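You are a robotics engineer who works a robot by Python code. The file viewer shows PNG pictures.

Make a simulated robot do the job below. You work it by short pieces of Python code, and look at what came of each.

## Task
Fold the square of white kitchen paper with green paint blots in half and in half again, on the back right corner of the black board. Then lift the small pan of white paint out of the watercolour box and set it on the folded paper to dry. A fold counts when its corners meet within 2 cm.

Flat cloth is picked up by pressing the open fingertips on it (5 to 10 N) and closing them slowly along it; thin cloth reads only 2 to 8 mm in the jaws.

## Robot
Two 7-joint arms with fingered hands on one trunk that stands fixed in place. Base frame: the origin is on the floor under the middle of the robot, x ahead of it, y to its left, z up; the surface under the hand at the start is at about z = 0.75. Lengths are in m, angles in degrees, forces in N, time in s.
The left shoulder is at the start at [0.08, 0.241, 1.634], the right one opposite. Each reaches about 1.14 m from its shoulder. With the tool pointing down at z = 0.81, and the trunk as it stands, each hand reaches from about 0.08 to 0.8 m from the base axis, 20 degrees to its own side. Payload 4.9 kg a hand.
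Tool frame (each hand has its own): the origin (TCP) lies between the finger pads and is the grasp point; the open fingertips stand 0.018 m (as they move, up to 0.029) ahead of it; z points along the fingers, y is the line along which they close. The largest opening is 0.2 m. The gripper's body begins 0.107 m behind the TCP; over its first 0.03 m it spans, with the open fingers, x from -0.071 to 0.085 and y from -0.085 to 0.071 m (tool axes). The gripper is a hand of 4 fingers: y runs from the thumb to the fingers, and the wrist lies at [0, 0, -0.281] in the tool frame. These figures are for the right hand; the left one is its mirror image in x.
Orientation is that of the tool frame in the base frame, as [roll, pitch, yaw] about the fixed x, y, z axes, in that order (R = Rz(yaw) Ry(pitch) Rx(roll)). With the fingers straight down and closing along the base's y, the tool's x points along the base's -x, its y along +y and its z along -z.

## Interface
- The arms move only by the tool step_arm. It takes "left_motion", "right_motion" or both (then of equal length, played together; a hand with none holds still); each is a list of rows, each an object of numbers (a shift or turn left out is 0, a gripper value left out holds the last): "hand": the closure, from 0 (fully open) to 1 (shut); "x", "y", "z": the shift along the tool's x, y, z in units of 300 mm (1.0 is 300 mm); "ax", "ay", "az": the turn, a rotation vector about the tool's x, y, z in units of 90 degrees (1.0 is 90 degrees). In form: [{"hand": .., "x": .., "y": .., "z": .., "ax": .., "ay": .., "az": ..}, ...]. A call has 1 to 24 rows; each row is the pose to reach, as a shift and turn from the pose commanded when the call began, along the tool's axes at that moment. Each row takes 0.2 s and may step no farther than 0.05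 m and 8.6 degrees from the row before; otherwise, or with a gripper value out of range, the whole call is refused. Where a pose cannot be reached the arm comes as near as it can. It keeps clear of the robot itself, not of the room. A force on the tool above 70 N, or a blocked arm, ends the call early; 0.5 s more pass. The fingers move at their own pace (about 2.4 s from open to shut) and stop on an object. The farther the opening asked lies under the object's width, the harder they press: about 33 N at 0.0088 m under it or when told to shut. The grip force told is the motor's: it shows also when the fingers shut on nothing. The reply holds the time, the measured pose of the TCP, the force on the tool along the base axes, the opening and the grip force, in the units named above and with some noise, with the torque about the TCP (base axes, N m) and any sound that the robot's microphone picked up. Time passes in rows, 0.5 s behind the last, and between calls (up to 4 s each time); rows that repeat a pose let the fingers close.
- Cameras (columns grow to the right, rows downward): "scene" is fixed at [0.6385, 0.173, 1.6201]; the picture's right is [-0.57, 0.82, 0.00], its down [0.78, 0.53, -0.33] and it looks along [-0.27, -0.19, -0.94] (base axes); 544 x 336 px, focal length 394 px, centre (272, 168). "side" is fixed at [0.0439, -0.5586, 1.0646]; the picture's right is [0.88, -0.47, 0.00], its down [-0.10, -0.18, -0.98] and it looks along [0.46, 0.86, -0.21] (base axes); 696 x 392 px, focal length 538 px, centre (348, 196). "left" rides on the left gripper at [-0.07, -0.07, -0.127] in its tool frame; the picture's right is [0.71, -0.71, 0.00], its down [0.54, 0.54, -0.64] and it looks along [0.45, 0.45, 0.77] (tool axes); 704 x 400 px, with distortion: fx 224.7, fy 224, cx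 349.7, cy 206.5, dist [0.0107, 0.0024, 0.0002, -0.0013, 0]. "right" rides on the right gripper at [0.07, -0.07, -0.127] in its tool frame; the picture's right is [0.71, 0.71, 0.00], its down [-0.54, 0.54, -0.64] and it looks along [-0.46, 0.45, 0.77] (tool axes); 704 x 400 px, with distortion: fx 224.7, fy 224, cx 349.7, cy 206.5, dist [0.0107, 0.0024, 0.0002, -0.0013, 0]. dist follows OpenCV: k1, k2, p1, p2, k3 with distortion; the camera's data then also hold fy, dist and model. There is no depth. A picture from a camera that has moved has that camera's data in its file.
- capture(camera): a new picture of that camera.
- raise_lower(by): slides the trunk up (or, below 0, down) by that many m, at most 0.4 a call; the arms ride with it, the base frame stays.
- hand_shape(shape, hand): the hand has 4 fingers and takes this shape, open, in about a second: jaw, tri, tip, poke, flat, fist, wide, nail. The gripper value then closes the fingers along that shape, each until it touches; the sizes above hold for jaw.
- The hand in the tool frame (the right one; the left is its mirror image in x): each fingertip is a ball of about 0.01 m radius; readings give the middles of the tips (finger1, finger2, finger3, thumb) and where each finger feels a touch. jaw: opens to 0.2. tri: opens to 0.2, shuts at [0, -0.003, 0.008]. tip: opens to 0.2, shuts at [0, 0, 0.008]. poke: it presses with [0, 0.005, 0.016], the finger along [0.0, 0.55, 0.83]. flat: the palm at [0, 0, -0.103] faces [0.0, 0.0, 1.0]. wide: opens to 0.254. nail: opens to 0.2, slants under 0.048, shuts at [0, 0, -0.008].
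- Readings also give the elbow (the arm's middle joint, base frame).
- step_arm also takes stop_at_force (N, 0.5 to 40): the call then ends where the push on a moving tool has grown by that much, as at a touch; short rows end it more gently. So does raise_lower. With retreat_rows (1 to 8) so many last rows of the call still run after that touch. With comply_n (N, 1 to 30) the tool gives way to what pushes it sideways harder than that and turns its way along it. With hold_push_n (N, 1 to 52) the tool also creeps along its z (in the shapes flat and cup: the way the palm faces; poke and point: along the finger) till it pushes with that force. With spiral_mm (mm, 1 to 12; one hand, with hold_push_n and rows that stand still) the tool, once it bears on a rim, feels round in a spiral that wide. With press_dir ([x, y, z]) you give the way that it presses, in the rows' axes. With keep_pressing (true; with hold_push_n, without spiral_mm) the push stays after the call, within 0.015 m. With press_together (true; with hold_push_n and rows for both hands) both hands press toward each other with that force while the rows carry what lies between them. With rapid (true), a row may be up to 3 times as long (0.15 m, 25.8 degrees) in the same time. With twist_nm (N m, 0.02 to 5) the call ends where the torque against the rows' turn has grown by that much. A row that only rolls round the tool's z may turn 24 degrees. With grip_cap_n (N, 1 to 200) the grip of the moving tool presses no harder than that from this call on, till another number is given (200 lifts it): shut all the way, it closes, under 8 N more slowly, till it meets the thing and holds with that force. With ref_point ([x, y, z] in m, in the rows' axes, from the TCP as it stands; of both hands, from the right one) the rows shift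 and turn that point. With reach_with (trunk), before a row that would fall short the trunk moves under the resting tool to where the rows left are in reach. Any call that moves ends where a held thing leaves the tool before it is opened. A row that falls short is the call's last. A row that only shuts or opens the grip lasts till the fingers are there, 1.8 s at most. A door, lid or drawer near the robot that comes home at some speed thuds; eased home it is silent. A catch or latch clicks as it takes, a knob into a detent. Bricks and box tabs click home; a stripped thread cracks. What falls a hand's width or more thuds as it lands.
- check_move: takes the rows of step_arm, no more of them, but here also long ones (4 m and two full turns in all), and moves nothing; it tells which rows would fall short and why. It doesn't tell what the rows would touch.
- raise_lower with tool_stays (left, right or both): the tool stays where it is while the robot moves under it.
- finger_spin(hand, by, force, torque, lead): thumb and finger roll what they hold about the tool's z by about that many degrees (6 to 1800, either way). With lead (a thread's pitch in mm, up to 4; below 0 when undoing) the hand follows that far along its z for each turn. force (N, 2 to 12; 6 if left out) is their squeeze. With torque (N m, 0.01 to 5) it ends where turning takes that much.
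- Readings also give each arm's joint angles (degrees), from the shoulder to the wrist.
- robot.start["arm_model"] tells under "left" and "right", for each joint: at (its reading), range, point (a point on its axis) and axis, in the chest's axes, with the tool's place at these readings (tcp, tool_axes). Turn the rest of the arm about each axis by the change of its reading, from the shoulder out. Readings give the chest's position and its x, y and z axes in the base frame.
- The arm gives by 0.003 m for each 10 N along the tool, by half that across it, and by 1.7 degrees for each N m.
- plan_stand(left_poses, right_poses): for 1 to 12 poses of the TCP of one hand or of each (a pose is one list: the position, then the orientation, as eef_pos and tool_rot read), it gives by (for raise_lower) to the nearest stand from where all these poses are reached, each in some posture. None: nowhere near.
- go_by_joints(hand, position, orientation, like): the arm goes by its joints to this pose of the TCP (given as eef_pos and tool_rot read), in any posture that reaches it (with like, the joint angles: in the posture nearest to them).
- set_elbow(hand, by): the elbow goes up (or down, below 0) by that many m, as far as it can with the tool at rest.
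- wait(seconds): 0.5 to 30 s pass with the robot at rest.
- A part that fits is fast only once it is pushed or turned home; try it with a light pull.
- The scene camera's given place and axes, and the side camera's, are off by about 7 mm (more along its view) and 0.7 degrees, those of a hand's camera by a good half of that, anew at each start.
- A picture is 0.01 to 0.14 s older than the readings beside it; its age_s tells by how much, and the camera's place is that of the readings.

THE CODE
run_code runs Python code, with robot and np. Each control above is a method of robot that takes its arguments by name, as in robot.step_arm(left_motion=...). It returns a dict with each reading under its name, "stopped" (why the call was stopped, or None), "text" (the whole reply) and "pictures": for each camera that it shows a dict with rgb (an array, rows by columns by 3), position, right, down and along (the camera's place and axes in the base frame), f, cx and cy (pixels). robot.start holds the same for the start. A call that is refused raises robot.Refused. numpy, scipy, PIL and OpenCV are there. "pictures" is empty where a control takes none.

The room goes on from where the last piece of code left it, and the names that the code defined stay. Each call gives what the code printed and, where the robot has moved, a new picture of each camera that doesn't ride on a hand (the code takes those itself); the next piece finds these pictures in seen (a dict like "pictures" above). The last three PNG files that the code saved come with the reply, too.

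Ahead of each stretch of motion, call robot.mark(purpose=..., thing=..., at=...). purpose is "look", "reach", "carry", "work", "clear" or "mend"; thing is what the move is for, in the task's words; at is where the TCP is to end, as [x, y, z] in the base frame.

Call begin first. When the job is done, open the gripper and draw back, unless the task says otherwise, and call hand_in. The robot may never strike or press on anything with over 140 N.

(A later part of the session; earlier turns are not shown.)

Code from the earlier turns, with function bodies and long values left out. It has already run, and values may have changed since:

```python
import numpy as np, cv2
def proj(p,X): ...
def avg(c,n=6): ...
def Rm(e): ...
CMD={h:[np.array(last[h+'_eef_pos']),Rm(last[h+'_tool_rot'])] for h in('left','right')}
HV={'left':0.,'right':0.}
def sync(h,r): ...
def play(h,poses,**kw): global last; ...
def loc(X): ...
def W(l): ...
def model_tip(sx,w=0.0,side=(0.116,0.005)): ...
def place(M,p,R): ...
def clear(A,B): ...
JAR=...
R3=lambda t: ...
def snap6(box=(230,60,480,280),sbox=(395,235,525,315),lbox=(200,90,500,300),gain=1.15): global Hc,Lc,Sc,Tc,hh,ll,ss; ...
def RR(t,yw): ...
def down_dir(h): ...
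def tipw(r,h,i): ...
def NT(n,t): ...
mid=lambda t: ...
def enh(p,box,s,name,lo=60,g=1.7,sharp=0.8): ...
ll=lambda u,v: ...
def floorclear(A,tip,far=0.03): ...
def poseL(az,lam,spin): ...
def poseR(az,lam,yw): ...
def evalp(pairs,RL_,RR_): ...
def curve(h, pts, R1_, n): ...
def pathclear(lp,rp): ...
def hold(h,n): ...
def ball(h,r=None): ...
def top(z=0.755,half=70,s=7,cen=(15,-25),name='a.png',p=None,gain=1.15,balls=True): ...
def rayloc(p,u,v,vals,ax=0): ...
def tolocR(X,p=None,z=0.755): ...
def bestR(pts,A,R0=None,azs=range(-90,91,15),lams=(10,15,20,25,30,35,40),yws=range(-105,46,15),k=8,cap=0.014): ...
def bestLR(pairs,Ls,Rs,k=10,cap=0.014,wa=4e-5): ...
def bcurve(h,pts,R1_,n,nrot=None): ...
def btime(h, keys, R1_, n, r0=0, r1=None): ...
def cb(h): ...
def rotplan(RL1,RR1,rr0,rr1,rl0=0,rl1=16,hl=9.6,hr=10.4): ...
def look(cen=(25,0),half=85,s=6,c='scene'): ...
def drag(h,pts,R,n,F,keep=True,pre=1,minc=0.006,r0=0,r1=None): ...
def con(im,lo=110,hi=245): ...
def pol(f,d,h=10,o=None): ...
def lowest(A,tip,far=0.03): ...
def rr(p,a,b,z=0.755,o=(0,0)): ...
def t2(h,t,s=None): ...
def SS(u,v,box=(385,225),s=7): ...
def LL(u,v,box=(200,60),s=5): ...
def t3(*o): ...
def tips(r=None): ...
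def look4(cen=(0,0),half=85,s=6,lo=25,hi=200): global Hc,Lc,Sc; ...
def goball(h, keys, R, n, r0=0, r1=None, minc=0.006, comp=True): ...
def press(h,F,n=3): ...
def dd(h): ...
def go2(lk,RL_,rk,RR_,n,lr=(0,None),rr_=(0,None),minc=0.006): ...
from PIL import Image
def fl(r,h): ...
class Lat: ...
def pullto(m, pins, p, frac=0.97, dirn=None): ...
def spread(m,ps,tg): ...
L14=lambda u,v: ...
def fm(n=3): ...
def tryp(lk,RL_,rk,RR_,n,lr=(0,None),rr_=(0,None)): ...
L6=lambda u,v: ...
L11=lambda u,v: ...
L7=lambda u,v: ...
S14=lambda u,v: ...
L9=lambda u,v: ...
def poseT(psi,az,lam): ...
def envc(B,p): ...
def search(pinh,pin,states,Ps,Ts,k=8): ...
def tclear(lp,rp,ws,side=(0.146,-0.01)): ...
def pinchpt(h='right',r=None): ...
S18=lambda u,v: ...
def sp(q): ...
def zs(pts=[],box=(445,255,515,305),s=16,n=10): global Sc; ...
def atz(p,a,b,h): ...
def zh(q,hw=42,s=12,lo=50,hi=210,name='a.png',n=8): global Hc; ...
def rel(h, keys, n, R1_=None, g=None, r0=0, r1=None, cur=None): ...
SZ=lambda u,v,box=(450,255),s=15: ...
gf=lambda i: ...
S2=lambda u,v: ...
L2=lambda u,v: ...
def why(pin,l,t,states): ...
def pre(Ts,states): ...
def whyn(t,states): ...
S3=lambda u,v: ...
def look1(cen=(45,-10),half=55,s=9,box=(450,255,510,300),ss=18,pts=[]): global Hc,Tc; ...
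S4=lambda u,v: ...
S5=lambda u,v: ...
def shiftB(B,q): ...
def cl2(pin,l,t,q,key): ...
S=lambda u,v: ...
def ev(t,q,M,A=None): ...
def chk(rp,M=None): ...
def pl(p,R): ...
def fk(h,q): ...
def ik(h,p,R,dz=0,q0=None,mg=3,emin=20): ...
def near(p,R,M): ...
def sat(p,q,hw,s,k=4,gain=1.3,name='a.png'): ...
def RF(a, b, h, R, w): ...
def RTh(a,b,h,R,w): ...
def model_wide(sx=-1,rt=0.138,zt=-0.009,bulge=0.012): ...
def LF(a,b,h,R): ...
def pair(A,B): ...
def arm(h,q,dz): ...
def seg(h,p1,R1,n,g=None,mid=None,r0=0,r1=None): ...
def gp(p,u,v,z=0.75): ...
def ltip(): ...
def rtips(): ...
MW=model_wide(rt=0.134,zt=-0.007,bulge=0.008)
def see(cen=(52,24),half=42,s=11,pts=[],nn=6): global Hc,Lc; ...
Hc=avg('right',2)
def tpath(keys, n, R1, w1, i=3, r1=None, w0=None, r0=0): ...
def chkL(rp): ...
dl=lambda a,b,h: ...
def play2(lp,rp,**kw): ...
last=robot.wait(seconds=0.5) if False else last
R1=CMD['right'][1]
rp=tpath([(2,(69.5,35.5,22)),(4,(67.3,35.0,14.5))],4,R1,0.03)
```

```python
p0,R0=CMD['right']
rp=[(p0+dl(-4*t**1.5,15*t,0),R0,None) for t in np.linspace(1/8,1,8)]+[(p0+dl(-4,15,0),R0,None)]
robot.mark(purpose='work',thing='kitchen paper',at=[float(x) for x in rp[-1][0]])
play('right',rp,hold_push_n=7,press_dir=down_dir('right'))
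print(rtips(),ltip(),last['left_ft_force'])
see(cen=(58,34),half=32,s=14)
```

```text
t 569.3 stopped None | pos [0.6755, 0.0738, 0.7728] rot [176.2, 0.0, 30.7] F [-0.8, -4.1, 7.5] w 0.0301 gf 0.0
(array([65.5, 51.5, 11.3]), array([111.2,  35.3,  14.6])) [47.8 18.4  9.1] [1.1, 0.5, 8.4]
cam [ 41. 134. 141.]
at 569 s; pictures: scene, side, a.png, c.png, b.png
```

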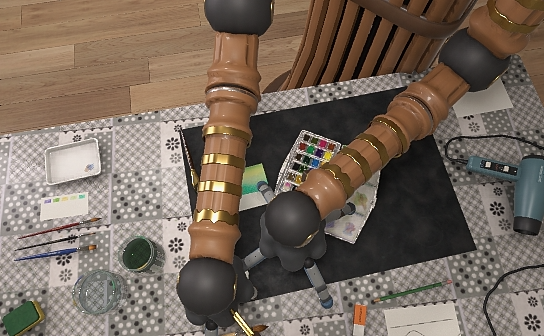

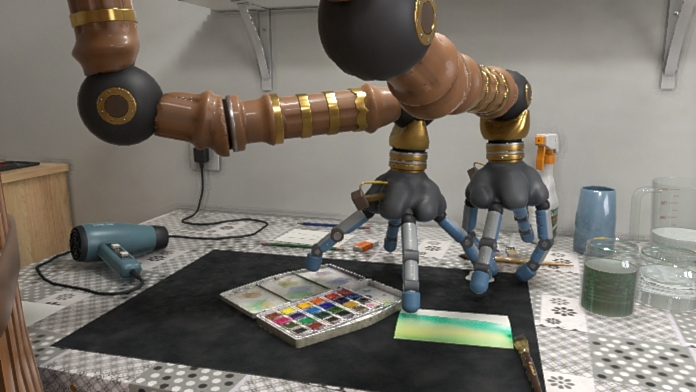

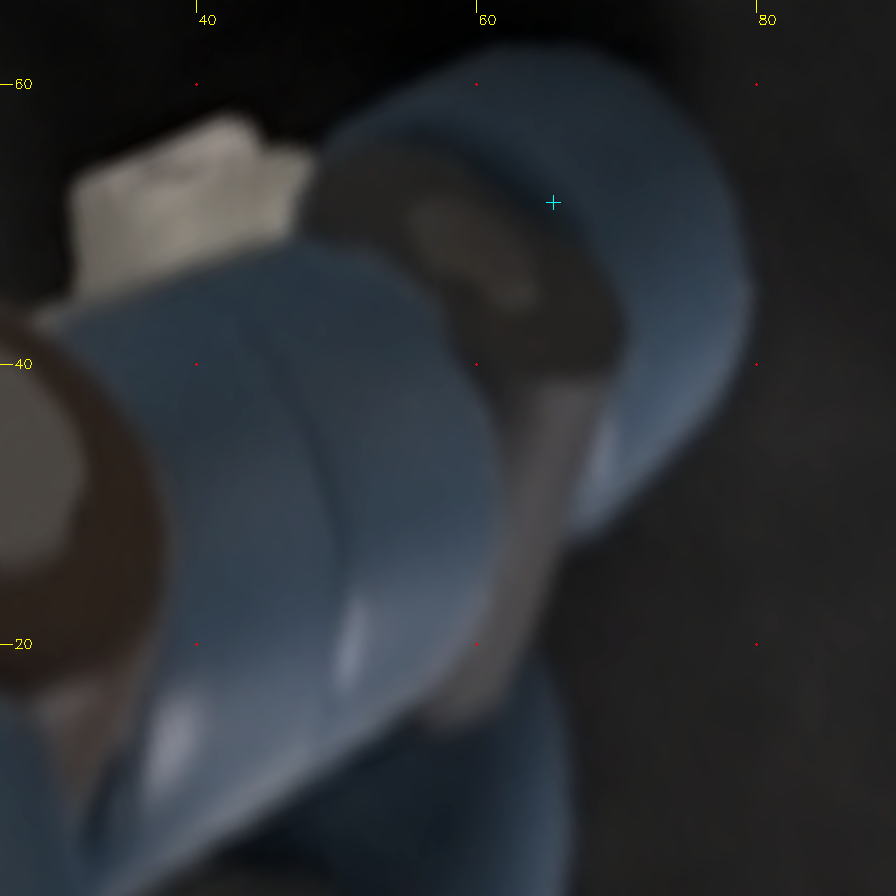

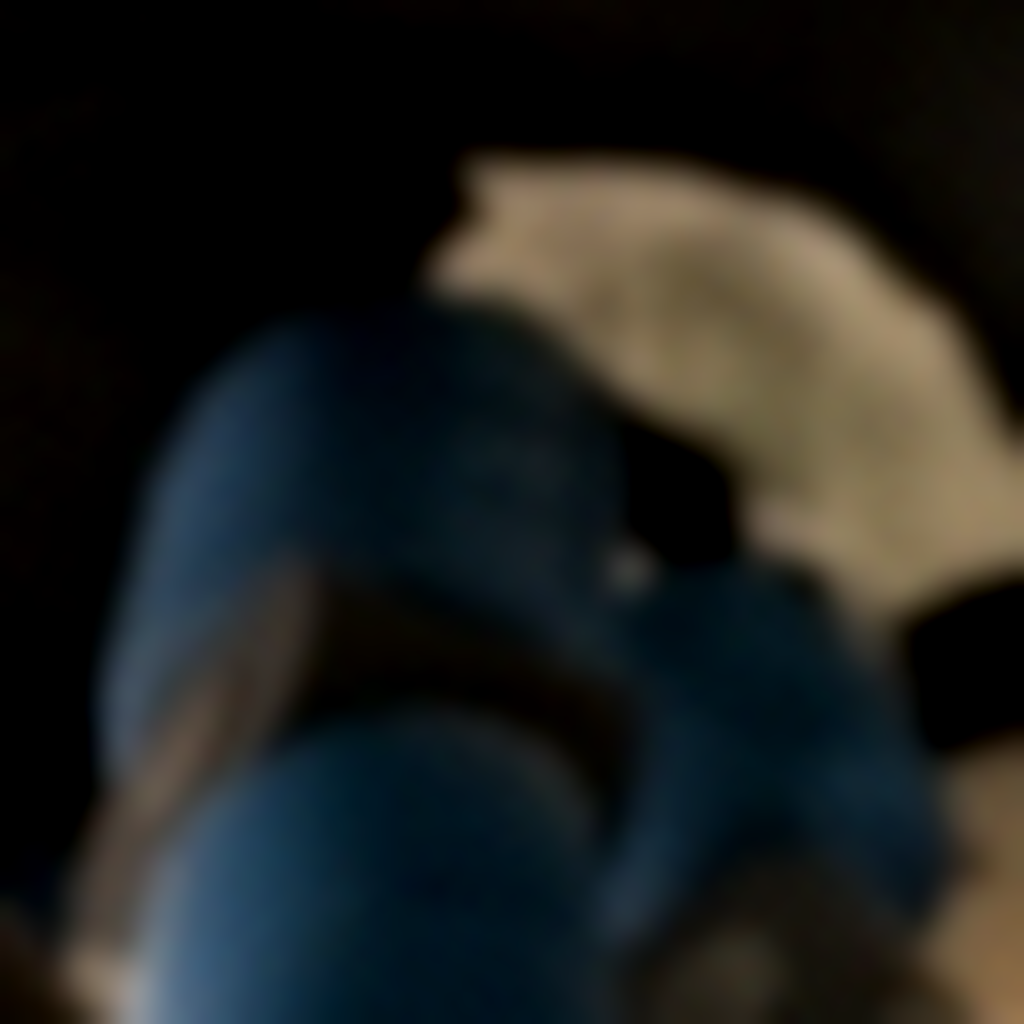

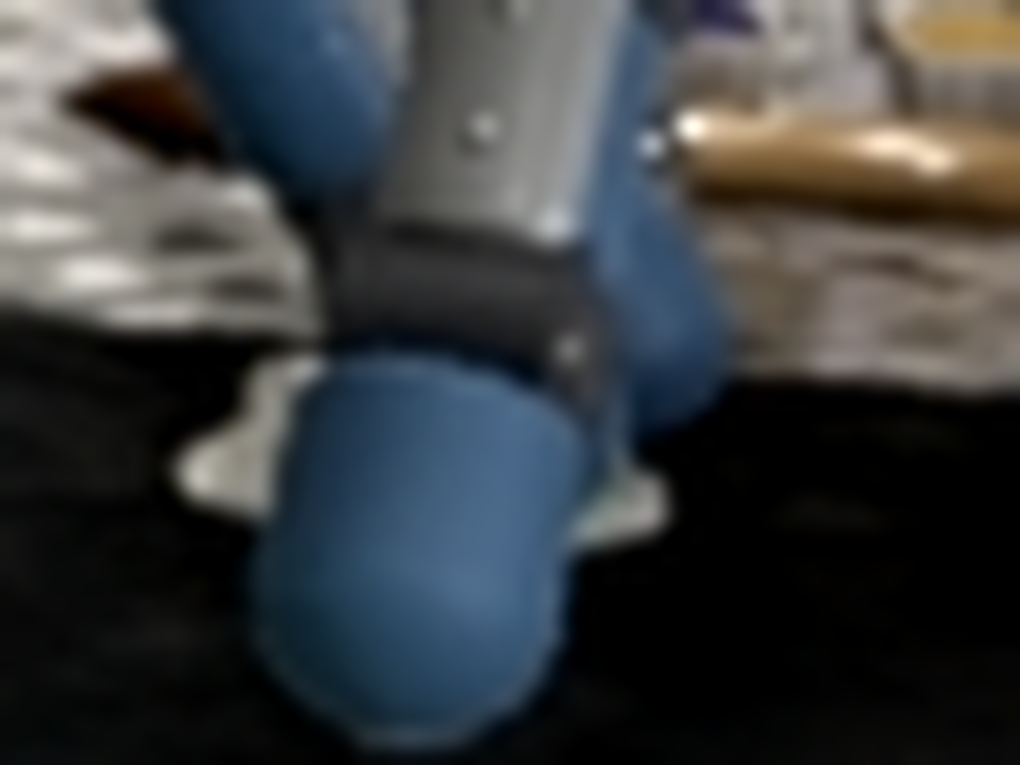

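```python
rp=tpath([(1,(66,51.5,16)),(2,(68,50,28)),(5,(82,28,42))],5,R1,0.03)
print(chkL(rp))
robot.mark(purpose='work',thing='kitchen paper',at=[float(x) for x in rp[-1][0]])
play('right',rp)
print(rtips(),ltip(),last['left_ft_force'])
see(cen=(58,34),half=32,s=14)
```

```text
[(16, 67), (17, 65), (17, 60), (16, 53), (16, 42)]
t 570.8 stopped None | pos [0.6722, 0.0448, 0.8001] rot [176.0, -0.2, 30.6] F [1.0, -0.5, -0.1] w 0.0297 gf 0.0
(array([81.4, 27.1, 38.5]), array([127.1,  10.8,  42. ])) [47.8 18.4  9.2] [0.5, 0.4, 9.0]
cam [ 56. 110. 169.]
at 571 s; pictures: scene, side, a.png, c.png, b.png
```

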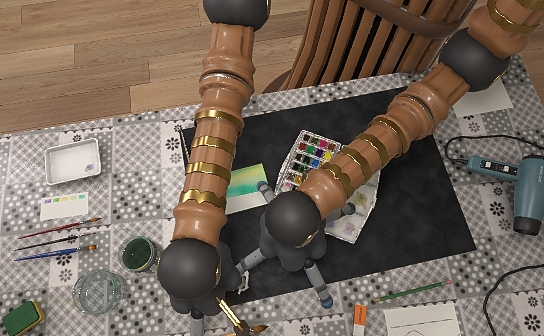

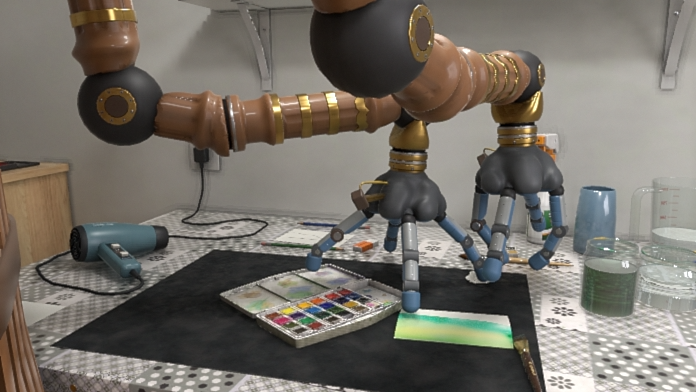

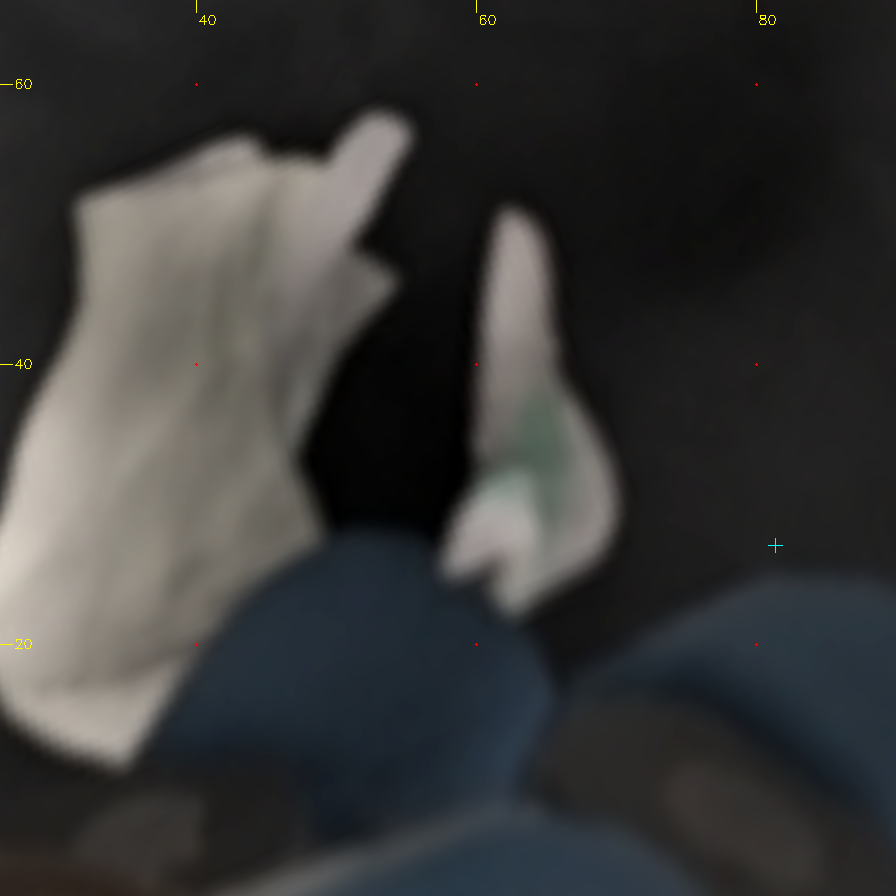

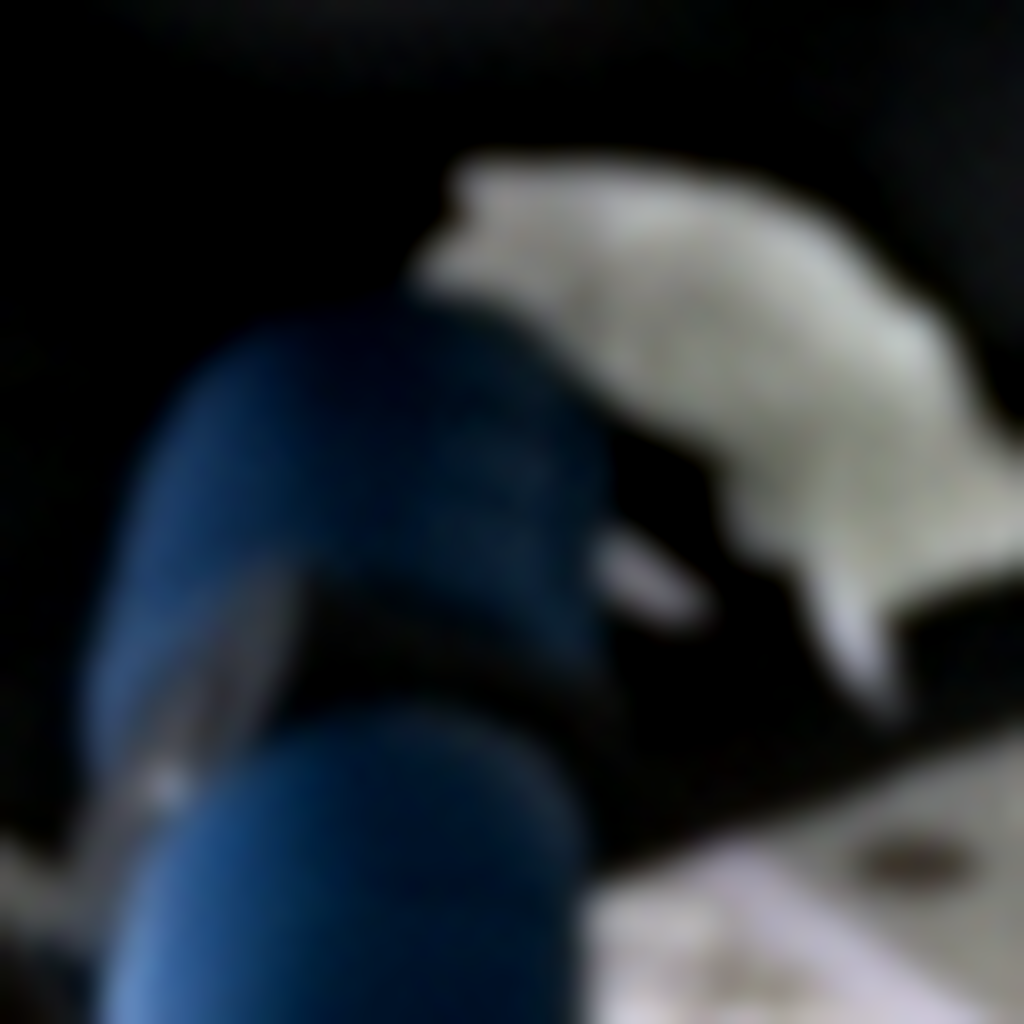

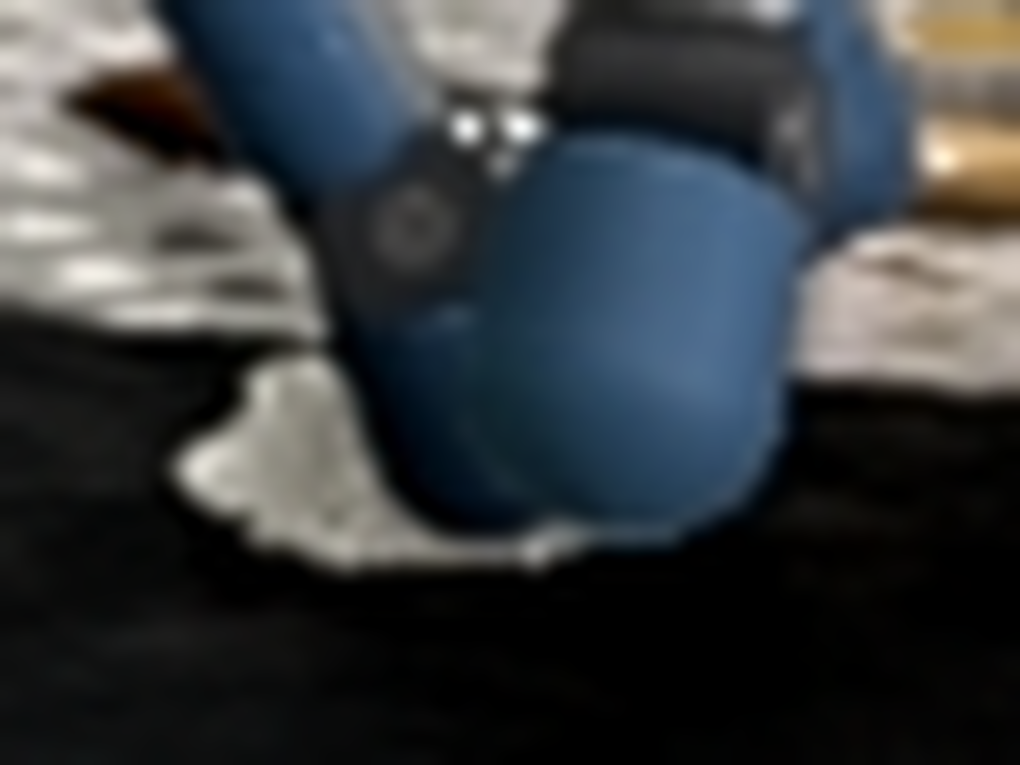

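```python
H_b=Hc
def chkL2(rp,sh=(4,-1,0)):
    A=place(MW,np.array(last['left_eef_pos']),Rm(last['left_tool_rot']))
    return A
print(np.round(np.array(last['left_fingertips'])*1000))
```

```text
[[-138.   -1.   -9.]
 [  -0.  137.   -9.]
 [ 137.   -0.   -9.]
 [  -0. -137.  -12.]]
at 571 s; pictures: none, as the robot has not moved
```

```python
def chk2(rp,sh=(4.5,-1,0)):
    A=place(MW,np.array(last['left_eef_pos'])+dl(*sh),Rm(last['left_tool_rot']));o=[]
    for b in rp:
        B=place(model_tip(1,0.2*(1-(b[2] if b[2] is not None else HV['right'])),(0.146,-0.012)),b[0],b[1]);o.append((round(clear(A,B)*1000),round(clear(B,JAR)*1000)))
    return o
for psi in (0,-20,-40,-55,-70):
    R2=poseT(psi,psi,-4)
    print(psi,[chk2(tpath([(5,t)],5,R2,0.03)[-1:])[0] for t in [(61,30,30),(61,33,25),(62,37,18),(63,40,12),(61,49,12)]], [np.round(loc(q[0]+q[1]@np.array([s*0.146,0,-0.012]))) for q in tpath([(5,(61,49,12))],5,R2,0.03)[-1:] for s in (1,-1)])
```

```text
0 [(-5, 72), (-4, 74), (-1, 77), (1, 79), (10, 82)] [array([ 85., 196.,  37.]), array([ 85., -96.,  37.])]
-20 [(-3, 56), (-1, 58), (2, 59), (5, 61), (12, 69)] [array([134., 180.,  37.]), array([ 34., -95.,  37.])]
-40 [(-2, 56), (-1, 57), (2, 57), (5, 58), (12, 64)] [array([174., 147.,  37.]), array([-14., -77.,  37.])]
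-55 [(-2, 64), (-1, 64), (2, 65), (5, 65), (-3, 71)] [array([195., 115.,  37.]), array([-44., -53.,  37.])]
-70 [(-11, 69), (-11, 72), (-9, 76), (-12, 78), (-16, 83)] [array([207.,  78.,  37.]), array([-67., -22.,  37.])]
at 571 s; pictures: none, as the robot has not moved
```

```python
rp=tpath([(3,(68,44,27)),(5,(65,46,14.5))],5,R1,0.03)
print(chk2(rp))
robot.mark(purpose='work',thing='kitchen paper',at=[float(x) for x in rp[-1][0]])
play('right',rp)
play('right',hold('right',4),hold_push_n=7,press_dir=down_dir('right'))
print(rtips(),ltip(),last['left_ft_force'])
c=rtips()[0]
p0,R0=CMD['right']
d=np.array([64.5,54.5])-c[:2]
rp=[(p0+dl(d[0]*t,d[1]*t,0),R0,None) for t in (0.25,0.5,0.75,1,1)]
play('right',rp,hold_push_n=7,press_dir=down_dir('right'),keep_pressing=True)
print(rtips(),ltip(),last['left_ft_force'])
see(cen=(58,34),half=32,s=14)
```

```text
[(12, 50), (12, 57), (12, 61), (12, 63), (11, 64)]
t 572.2 stopped None | pos [0.6714, 0.0703, 0.7744] rot [175.5, -0.1, 30.6] F [-0.7, 0.6, -0.3] w 0.0296 gf 0.1
t 573.5 stopped None | pos [0.6716, 0.0718, 0.7717] rot [175.9, -0.1, 30.7] F [-2.3, 0.1, 9.0] w 0.0297 gf 0.1
(array([64.5, 48. , 10.6]), array([109.5,  31.3,  13.6])) [48.1 18.6 10.4] [0.8, 0.4, 7.9]
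t 575.4 stopped None | pos [0.6756, 0.0757, 0.7723] rot [175.8, 0.0, 30.7] F [-0.3, -3.7, 5.1] w 0.0307 gf 0.0
(array([64.3, 53.6, 10.6]), array([110.1,  36.9,  14.3])) [48.8 19.2 11.2] [3.1, 0.0, 8.7]
code331:6: RuntimeWarning: Mean of empty slice.
  m=im.mean(2)>110;wb=im[m].mean(0);im=im/wb*wb.mean()
numpy/_core/_methods.py:136: RuntimeWarning: invalid value encountered in divide
  ret = um.true_divide(
code331:7: RuntimeWarning: invalid value encountered in cast
  g_=im.mean(2,keepdims=True);Image.fromarray(np.clip((g_+(im-g_)*k-20)*gain,0,255).astype(np.uint8)).save(name)
cam [ 39. 137. 141.]
at 575 s; pictures: scene, side, a.png, c.png, b.png
```

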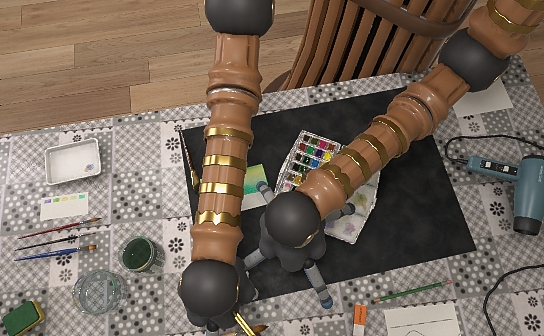

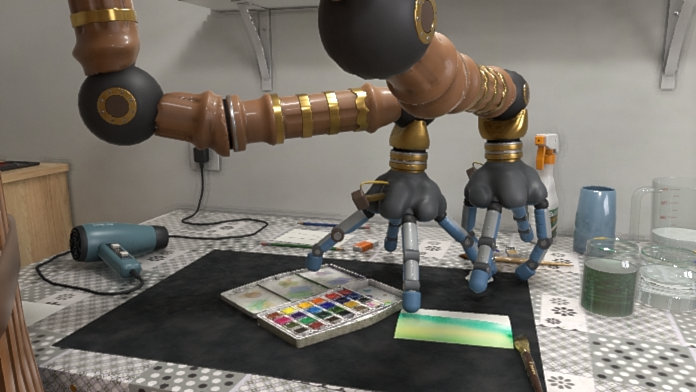

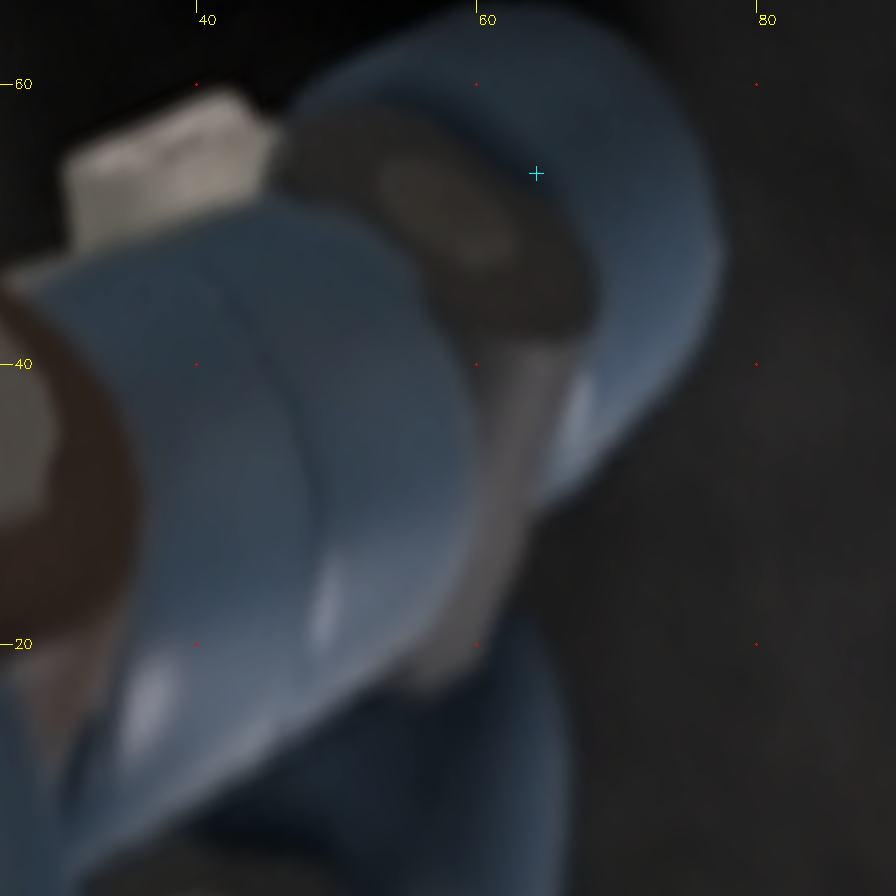

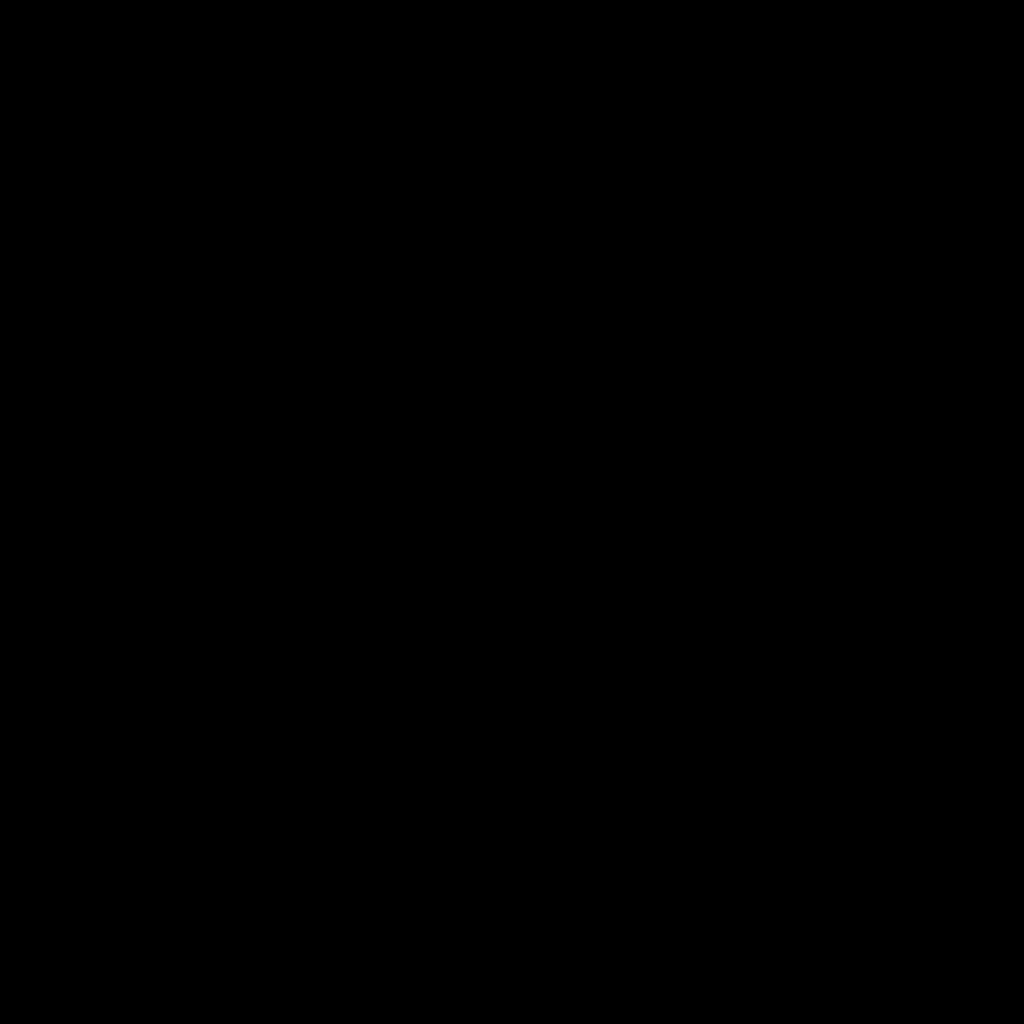

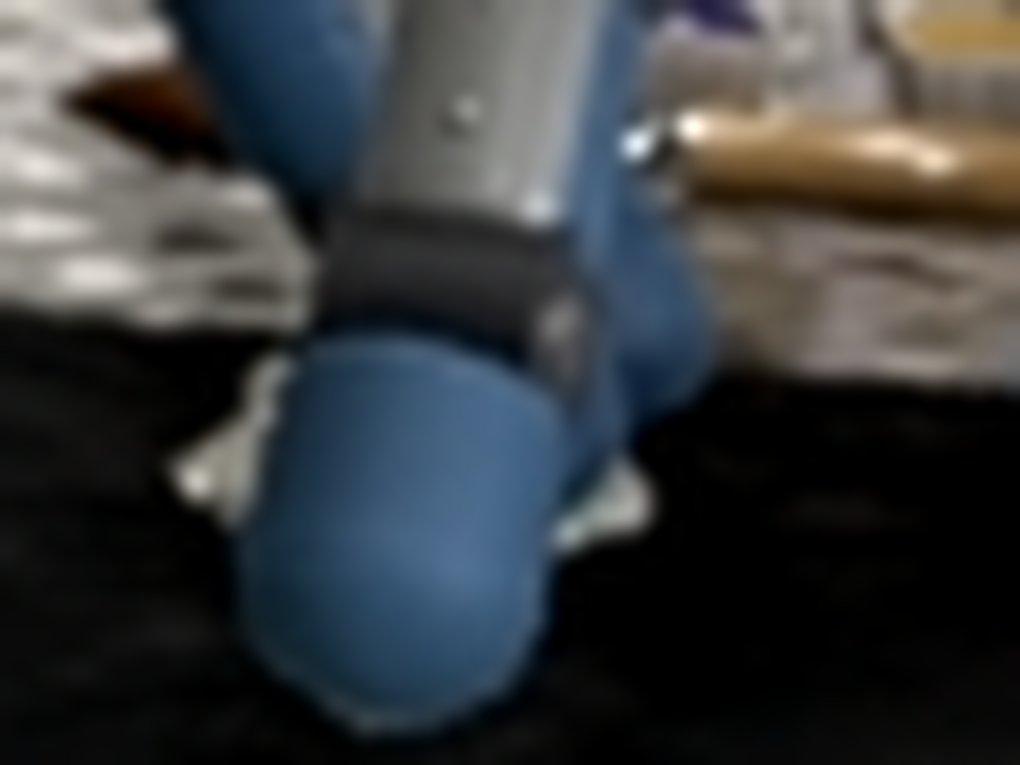

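```python
p0,R0=CMD['left']
oL=np.array([0,0.137,-0.009]); t0=loc(p0+R0@np.array(last['left_fingertips'][1])); print('cmd tip',t0)
b=np.array([42.1,16.8,-1.5])
path=[(45,17,2),(47.5,17.4,6),(49,18,11),(49.5,19,15),(51,22,15.5),(52.5,25,15.5),(54,28,15),(54.5,30.5,14.5),(54.5,30.5,14.5)]
rp=[(p0+dl(*(np.array(q)-b)),R0,None) for q in path]
B_=place(model_tip(1,0.03,(0.146,-0.012)),np.array(last['right_eef_pos']),Rm(last['right_tool_rot']))
cl=[round(clear(place(MW,q[0]+dl(4.5,-1,0),q[1]),B_)*1000) for q in rp];print(cl)
if min(cl)>=0:
    robot.mark(purpose='work',thing='kitchen paper',at=[float(x) for x in rp[-1][0]])
    play('left',rp)
    print(rtips(),ltip(),last['left_ft_force'],last['right_ft_force'])
    Hc=avg('right',6);top(cen=(58,34),half=32,s=14);zs([],box=(455,250,515,295),s=17,n=6)
```

```text
cmd tip [47.467  16.3746  6.3471]
[17, 16, 15, 15, 12, 9, 6, 3, 3]
t 577.3 stopped None | pos [0.5218, 0.1433, 0.7735] rot [-173.8, 0.0, 63.2] F [-0.6, -0.4, 0.3] w 0.2533 gf 0.1
(array([64.8, 53.4, 10.5]), array([110.6,  36.7,  14.2])) [59.8 29.9 16.4] [-0.6, -0.4, 0.3] [-0.9, -1.1, 6.3]
at 577 s; pictures: scene, side, a.png, b.png
```

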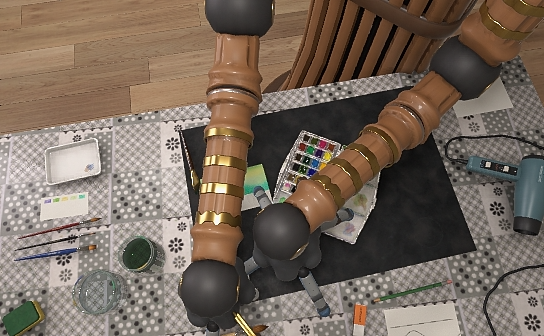

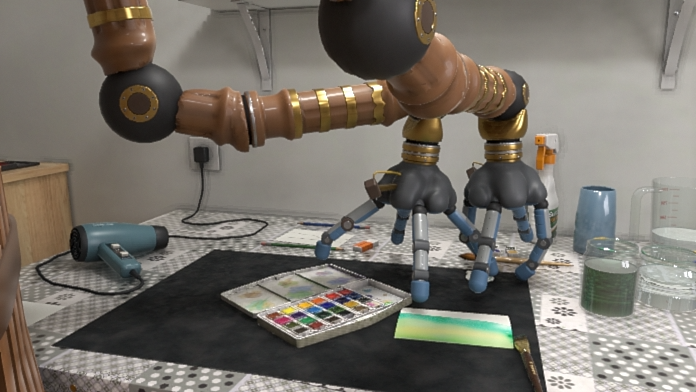

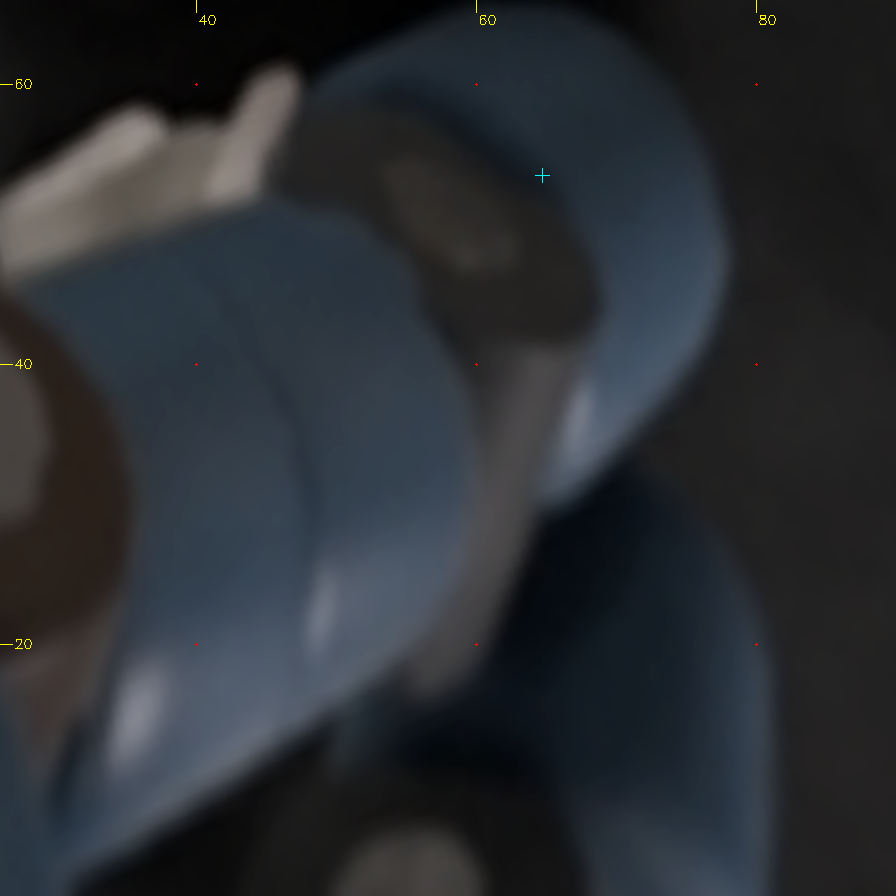

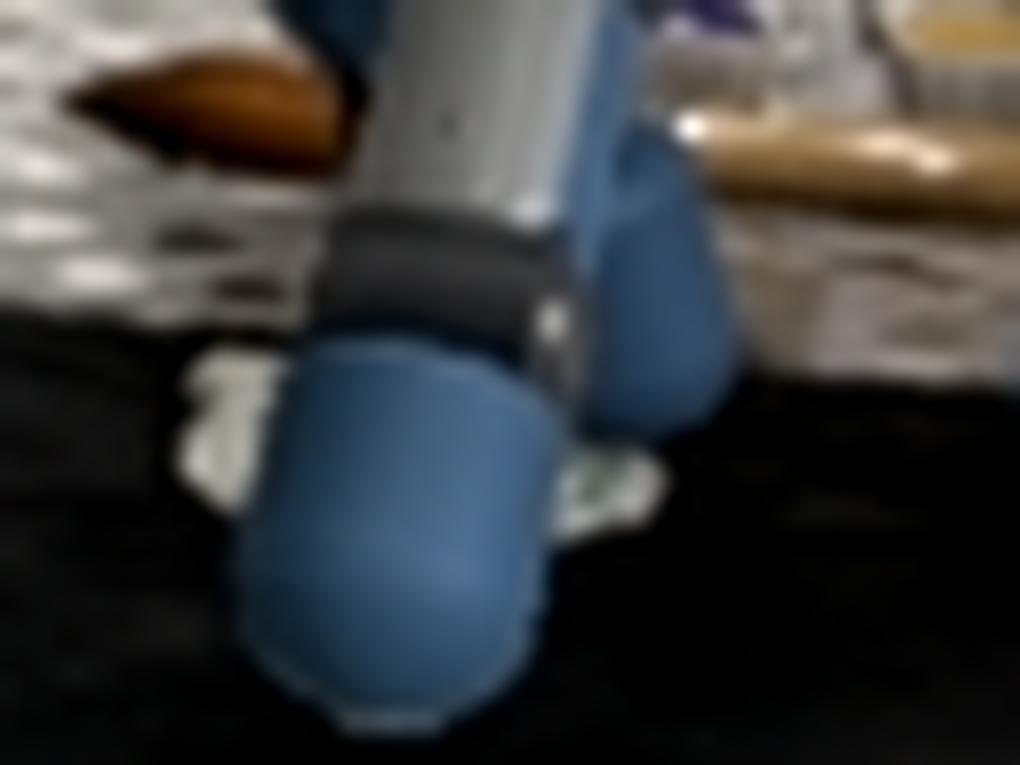

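```python
Lc=avg('left',10)
def crop(p,q,hw,s,gain=1.0,gam=0.7,name='c.png',pts=[]):
    u,v=proj(p,W(q));u,v=int(u),int(v)
    im=p['rgb'][v-hw:v+hw,u-hw:u+hw].astype(np.float32)
    im=cv2.resize(im,None,fx=s,fy=s,interpolation=cv2.INTER_LANCZOS4)
    im=(np.clip(im*gain/255,0,1)**gam*255).astype(np.uint8).copy()
    for x in pts:
        a,b=proj(p,W(x));c=(int((a-u+hw+0.5)*s),int((b-v+hw+0.5)*s))
        cv2.drawMarker(im,c,(255,0,0),cv2.MARKER_CROSS,8,1);cv2.putText(im,str(tuple(int(round(k)) for k in x)),(c[0]+4,c[1]-4),0,0.4,(255,255,0),1)
    Image.fromarray(im).save(name)
crop(Lc,(55,32,8),32,16,gain=1.8,pts=[tuple(ltip()),(60,20,2),(60,30,2),(60,40,2),(46,60,10)])
print(np.round(np.array(last['left_fingertips'])*1000))
Pc=avg('scene',8);crop(Pc,(50,32,8),24,20,gain=1.1,gam=0.9,name='a.png',pts=[(60,20,2),(60,40,2),(46,60,10)])
```

```text
[[-138.   -1.   -9.]
 [   0.  137.  -10.]
 [ 137.   -0.   -9.]
 [  -0. -137.  -12.]]
at 577 s; pictures: c.png, a.png
```

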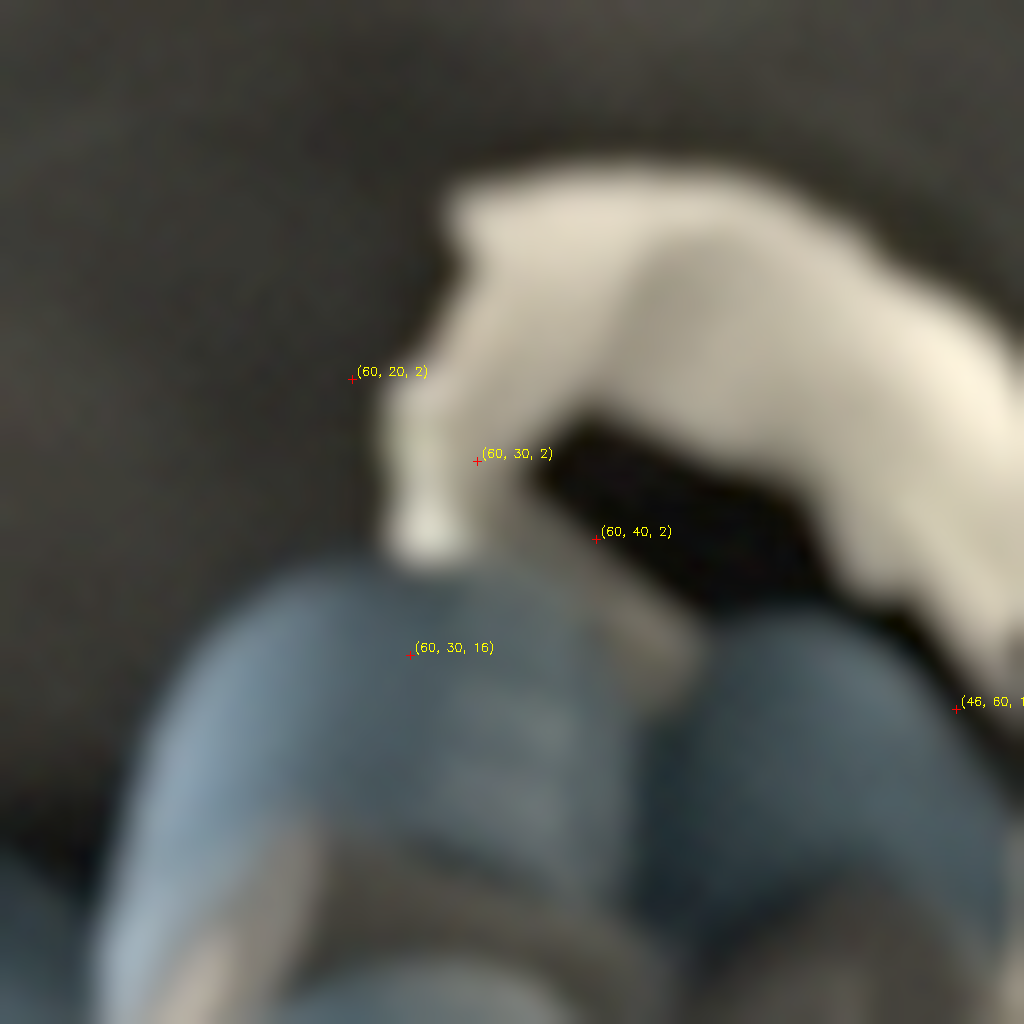

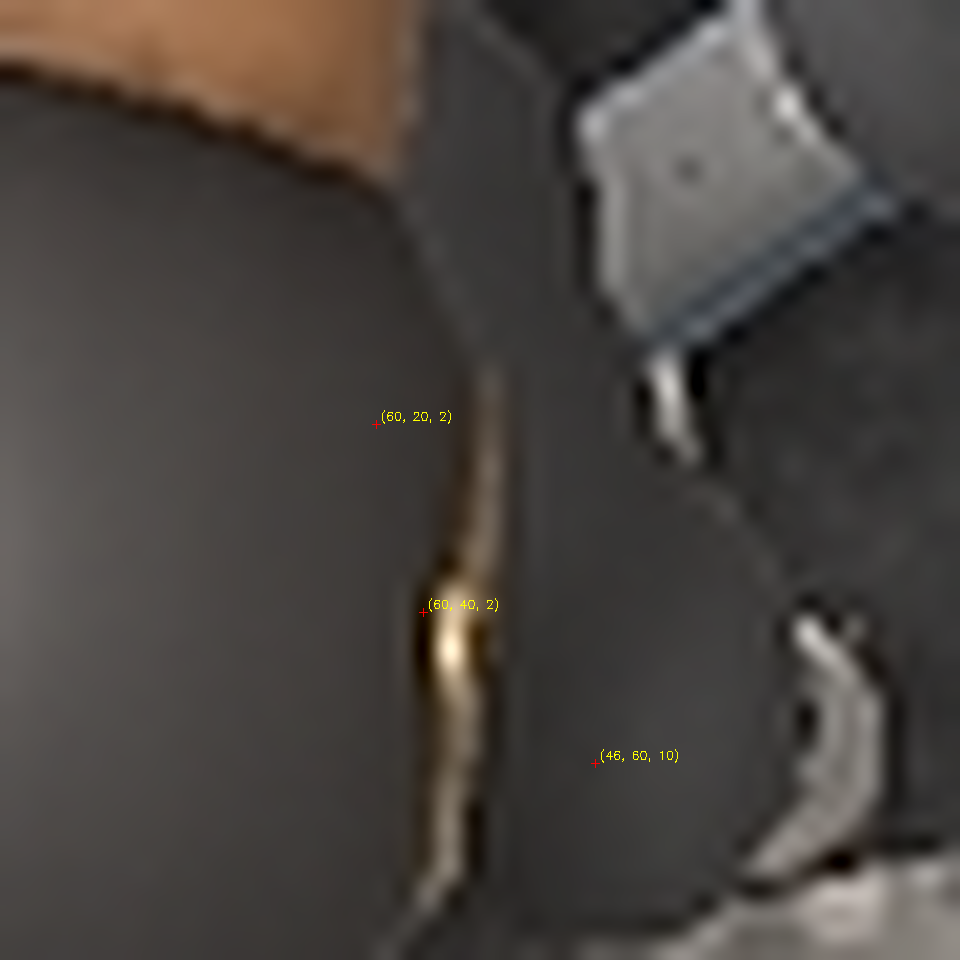

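```python
p0,R0=CMD['left']
rp=[(p0+dl(a,b,h),R0,None) for a,b,h in [(-1,0.3,-3),(-2,0.5,-6),(-3.5,0.5,-9),(-5.5,0.5,-12),(-7.5,0.5,-15),(-8.5,0.5,-17),(-8.5,0.5,-17)]]
robot.mark(purpose='work',thing='kitchen paper',at=[float(x) for x in rp[-1][0]])
play('left',rp)
print(rtips(),ltip(),last['left_ft_force'],last['right_ft_force'])
Lc=avg('left',8);crop(Lc,(55,32,8),32,16,gain=1.8,pts=[tuple(ltip()),(60,20,2),(60,30,2),(60,40,2),(46,60,10)])
zs([],box=(455,250,515,295),s=17,n=6)
```

```text
t 579.2 stopped None | pos [0.517, 0.1484, 0.7606] rot [-176.3, 0.0, 63.0] F [2.1, -1.8, 9.3] w 0.2533 gf 0.0
(array([65.3, 53.9, 11.3]), array([110.5,  37.2,  15.9])) [53.  30.3  9.5] [2.1, -1.8, 9.3] [-1.1, 0.4, 7.6]
at 579 s; pictures: scene, side, c.png, b.png
```

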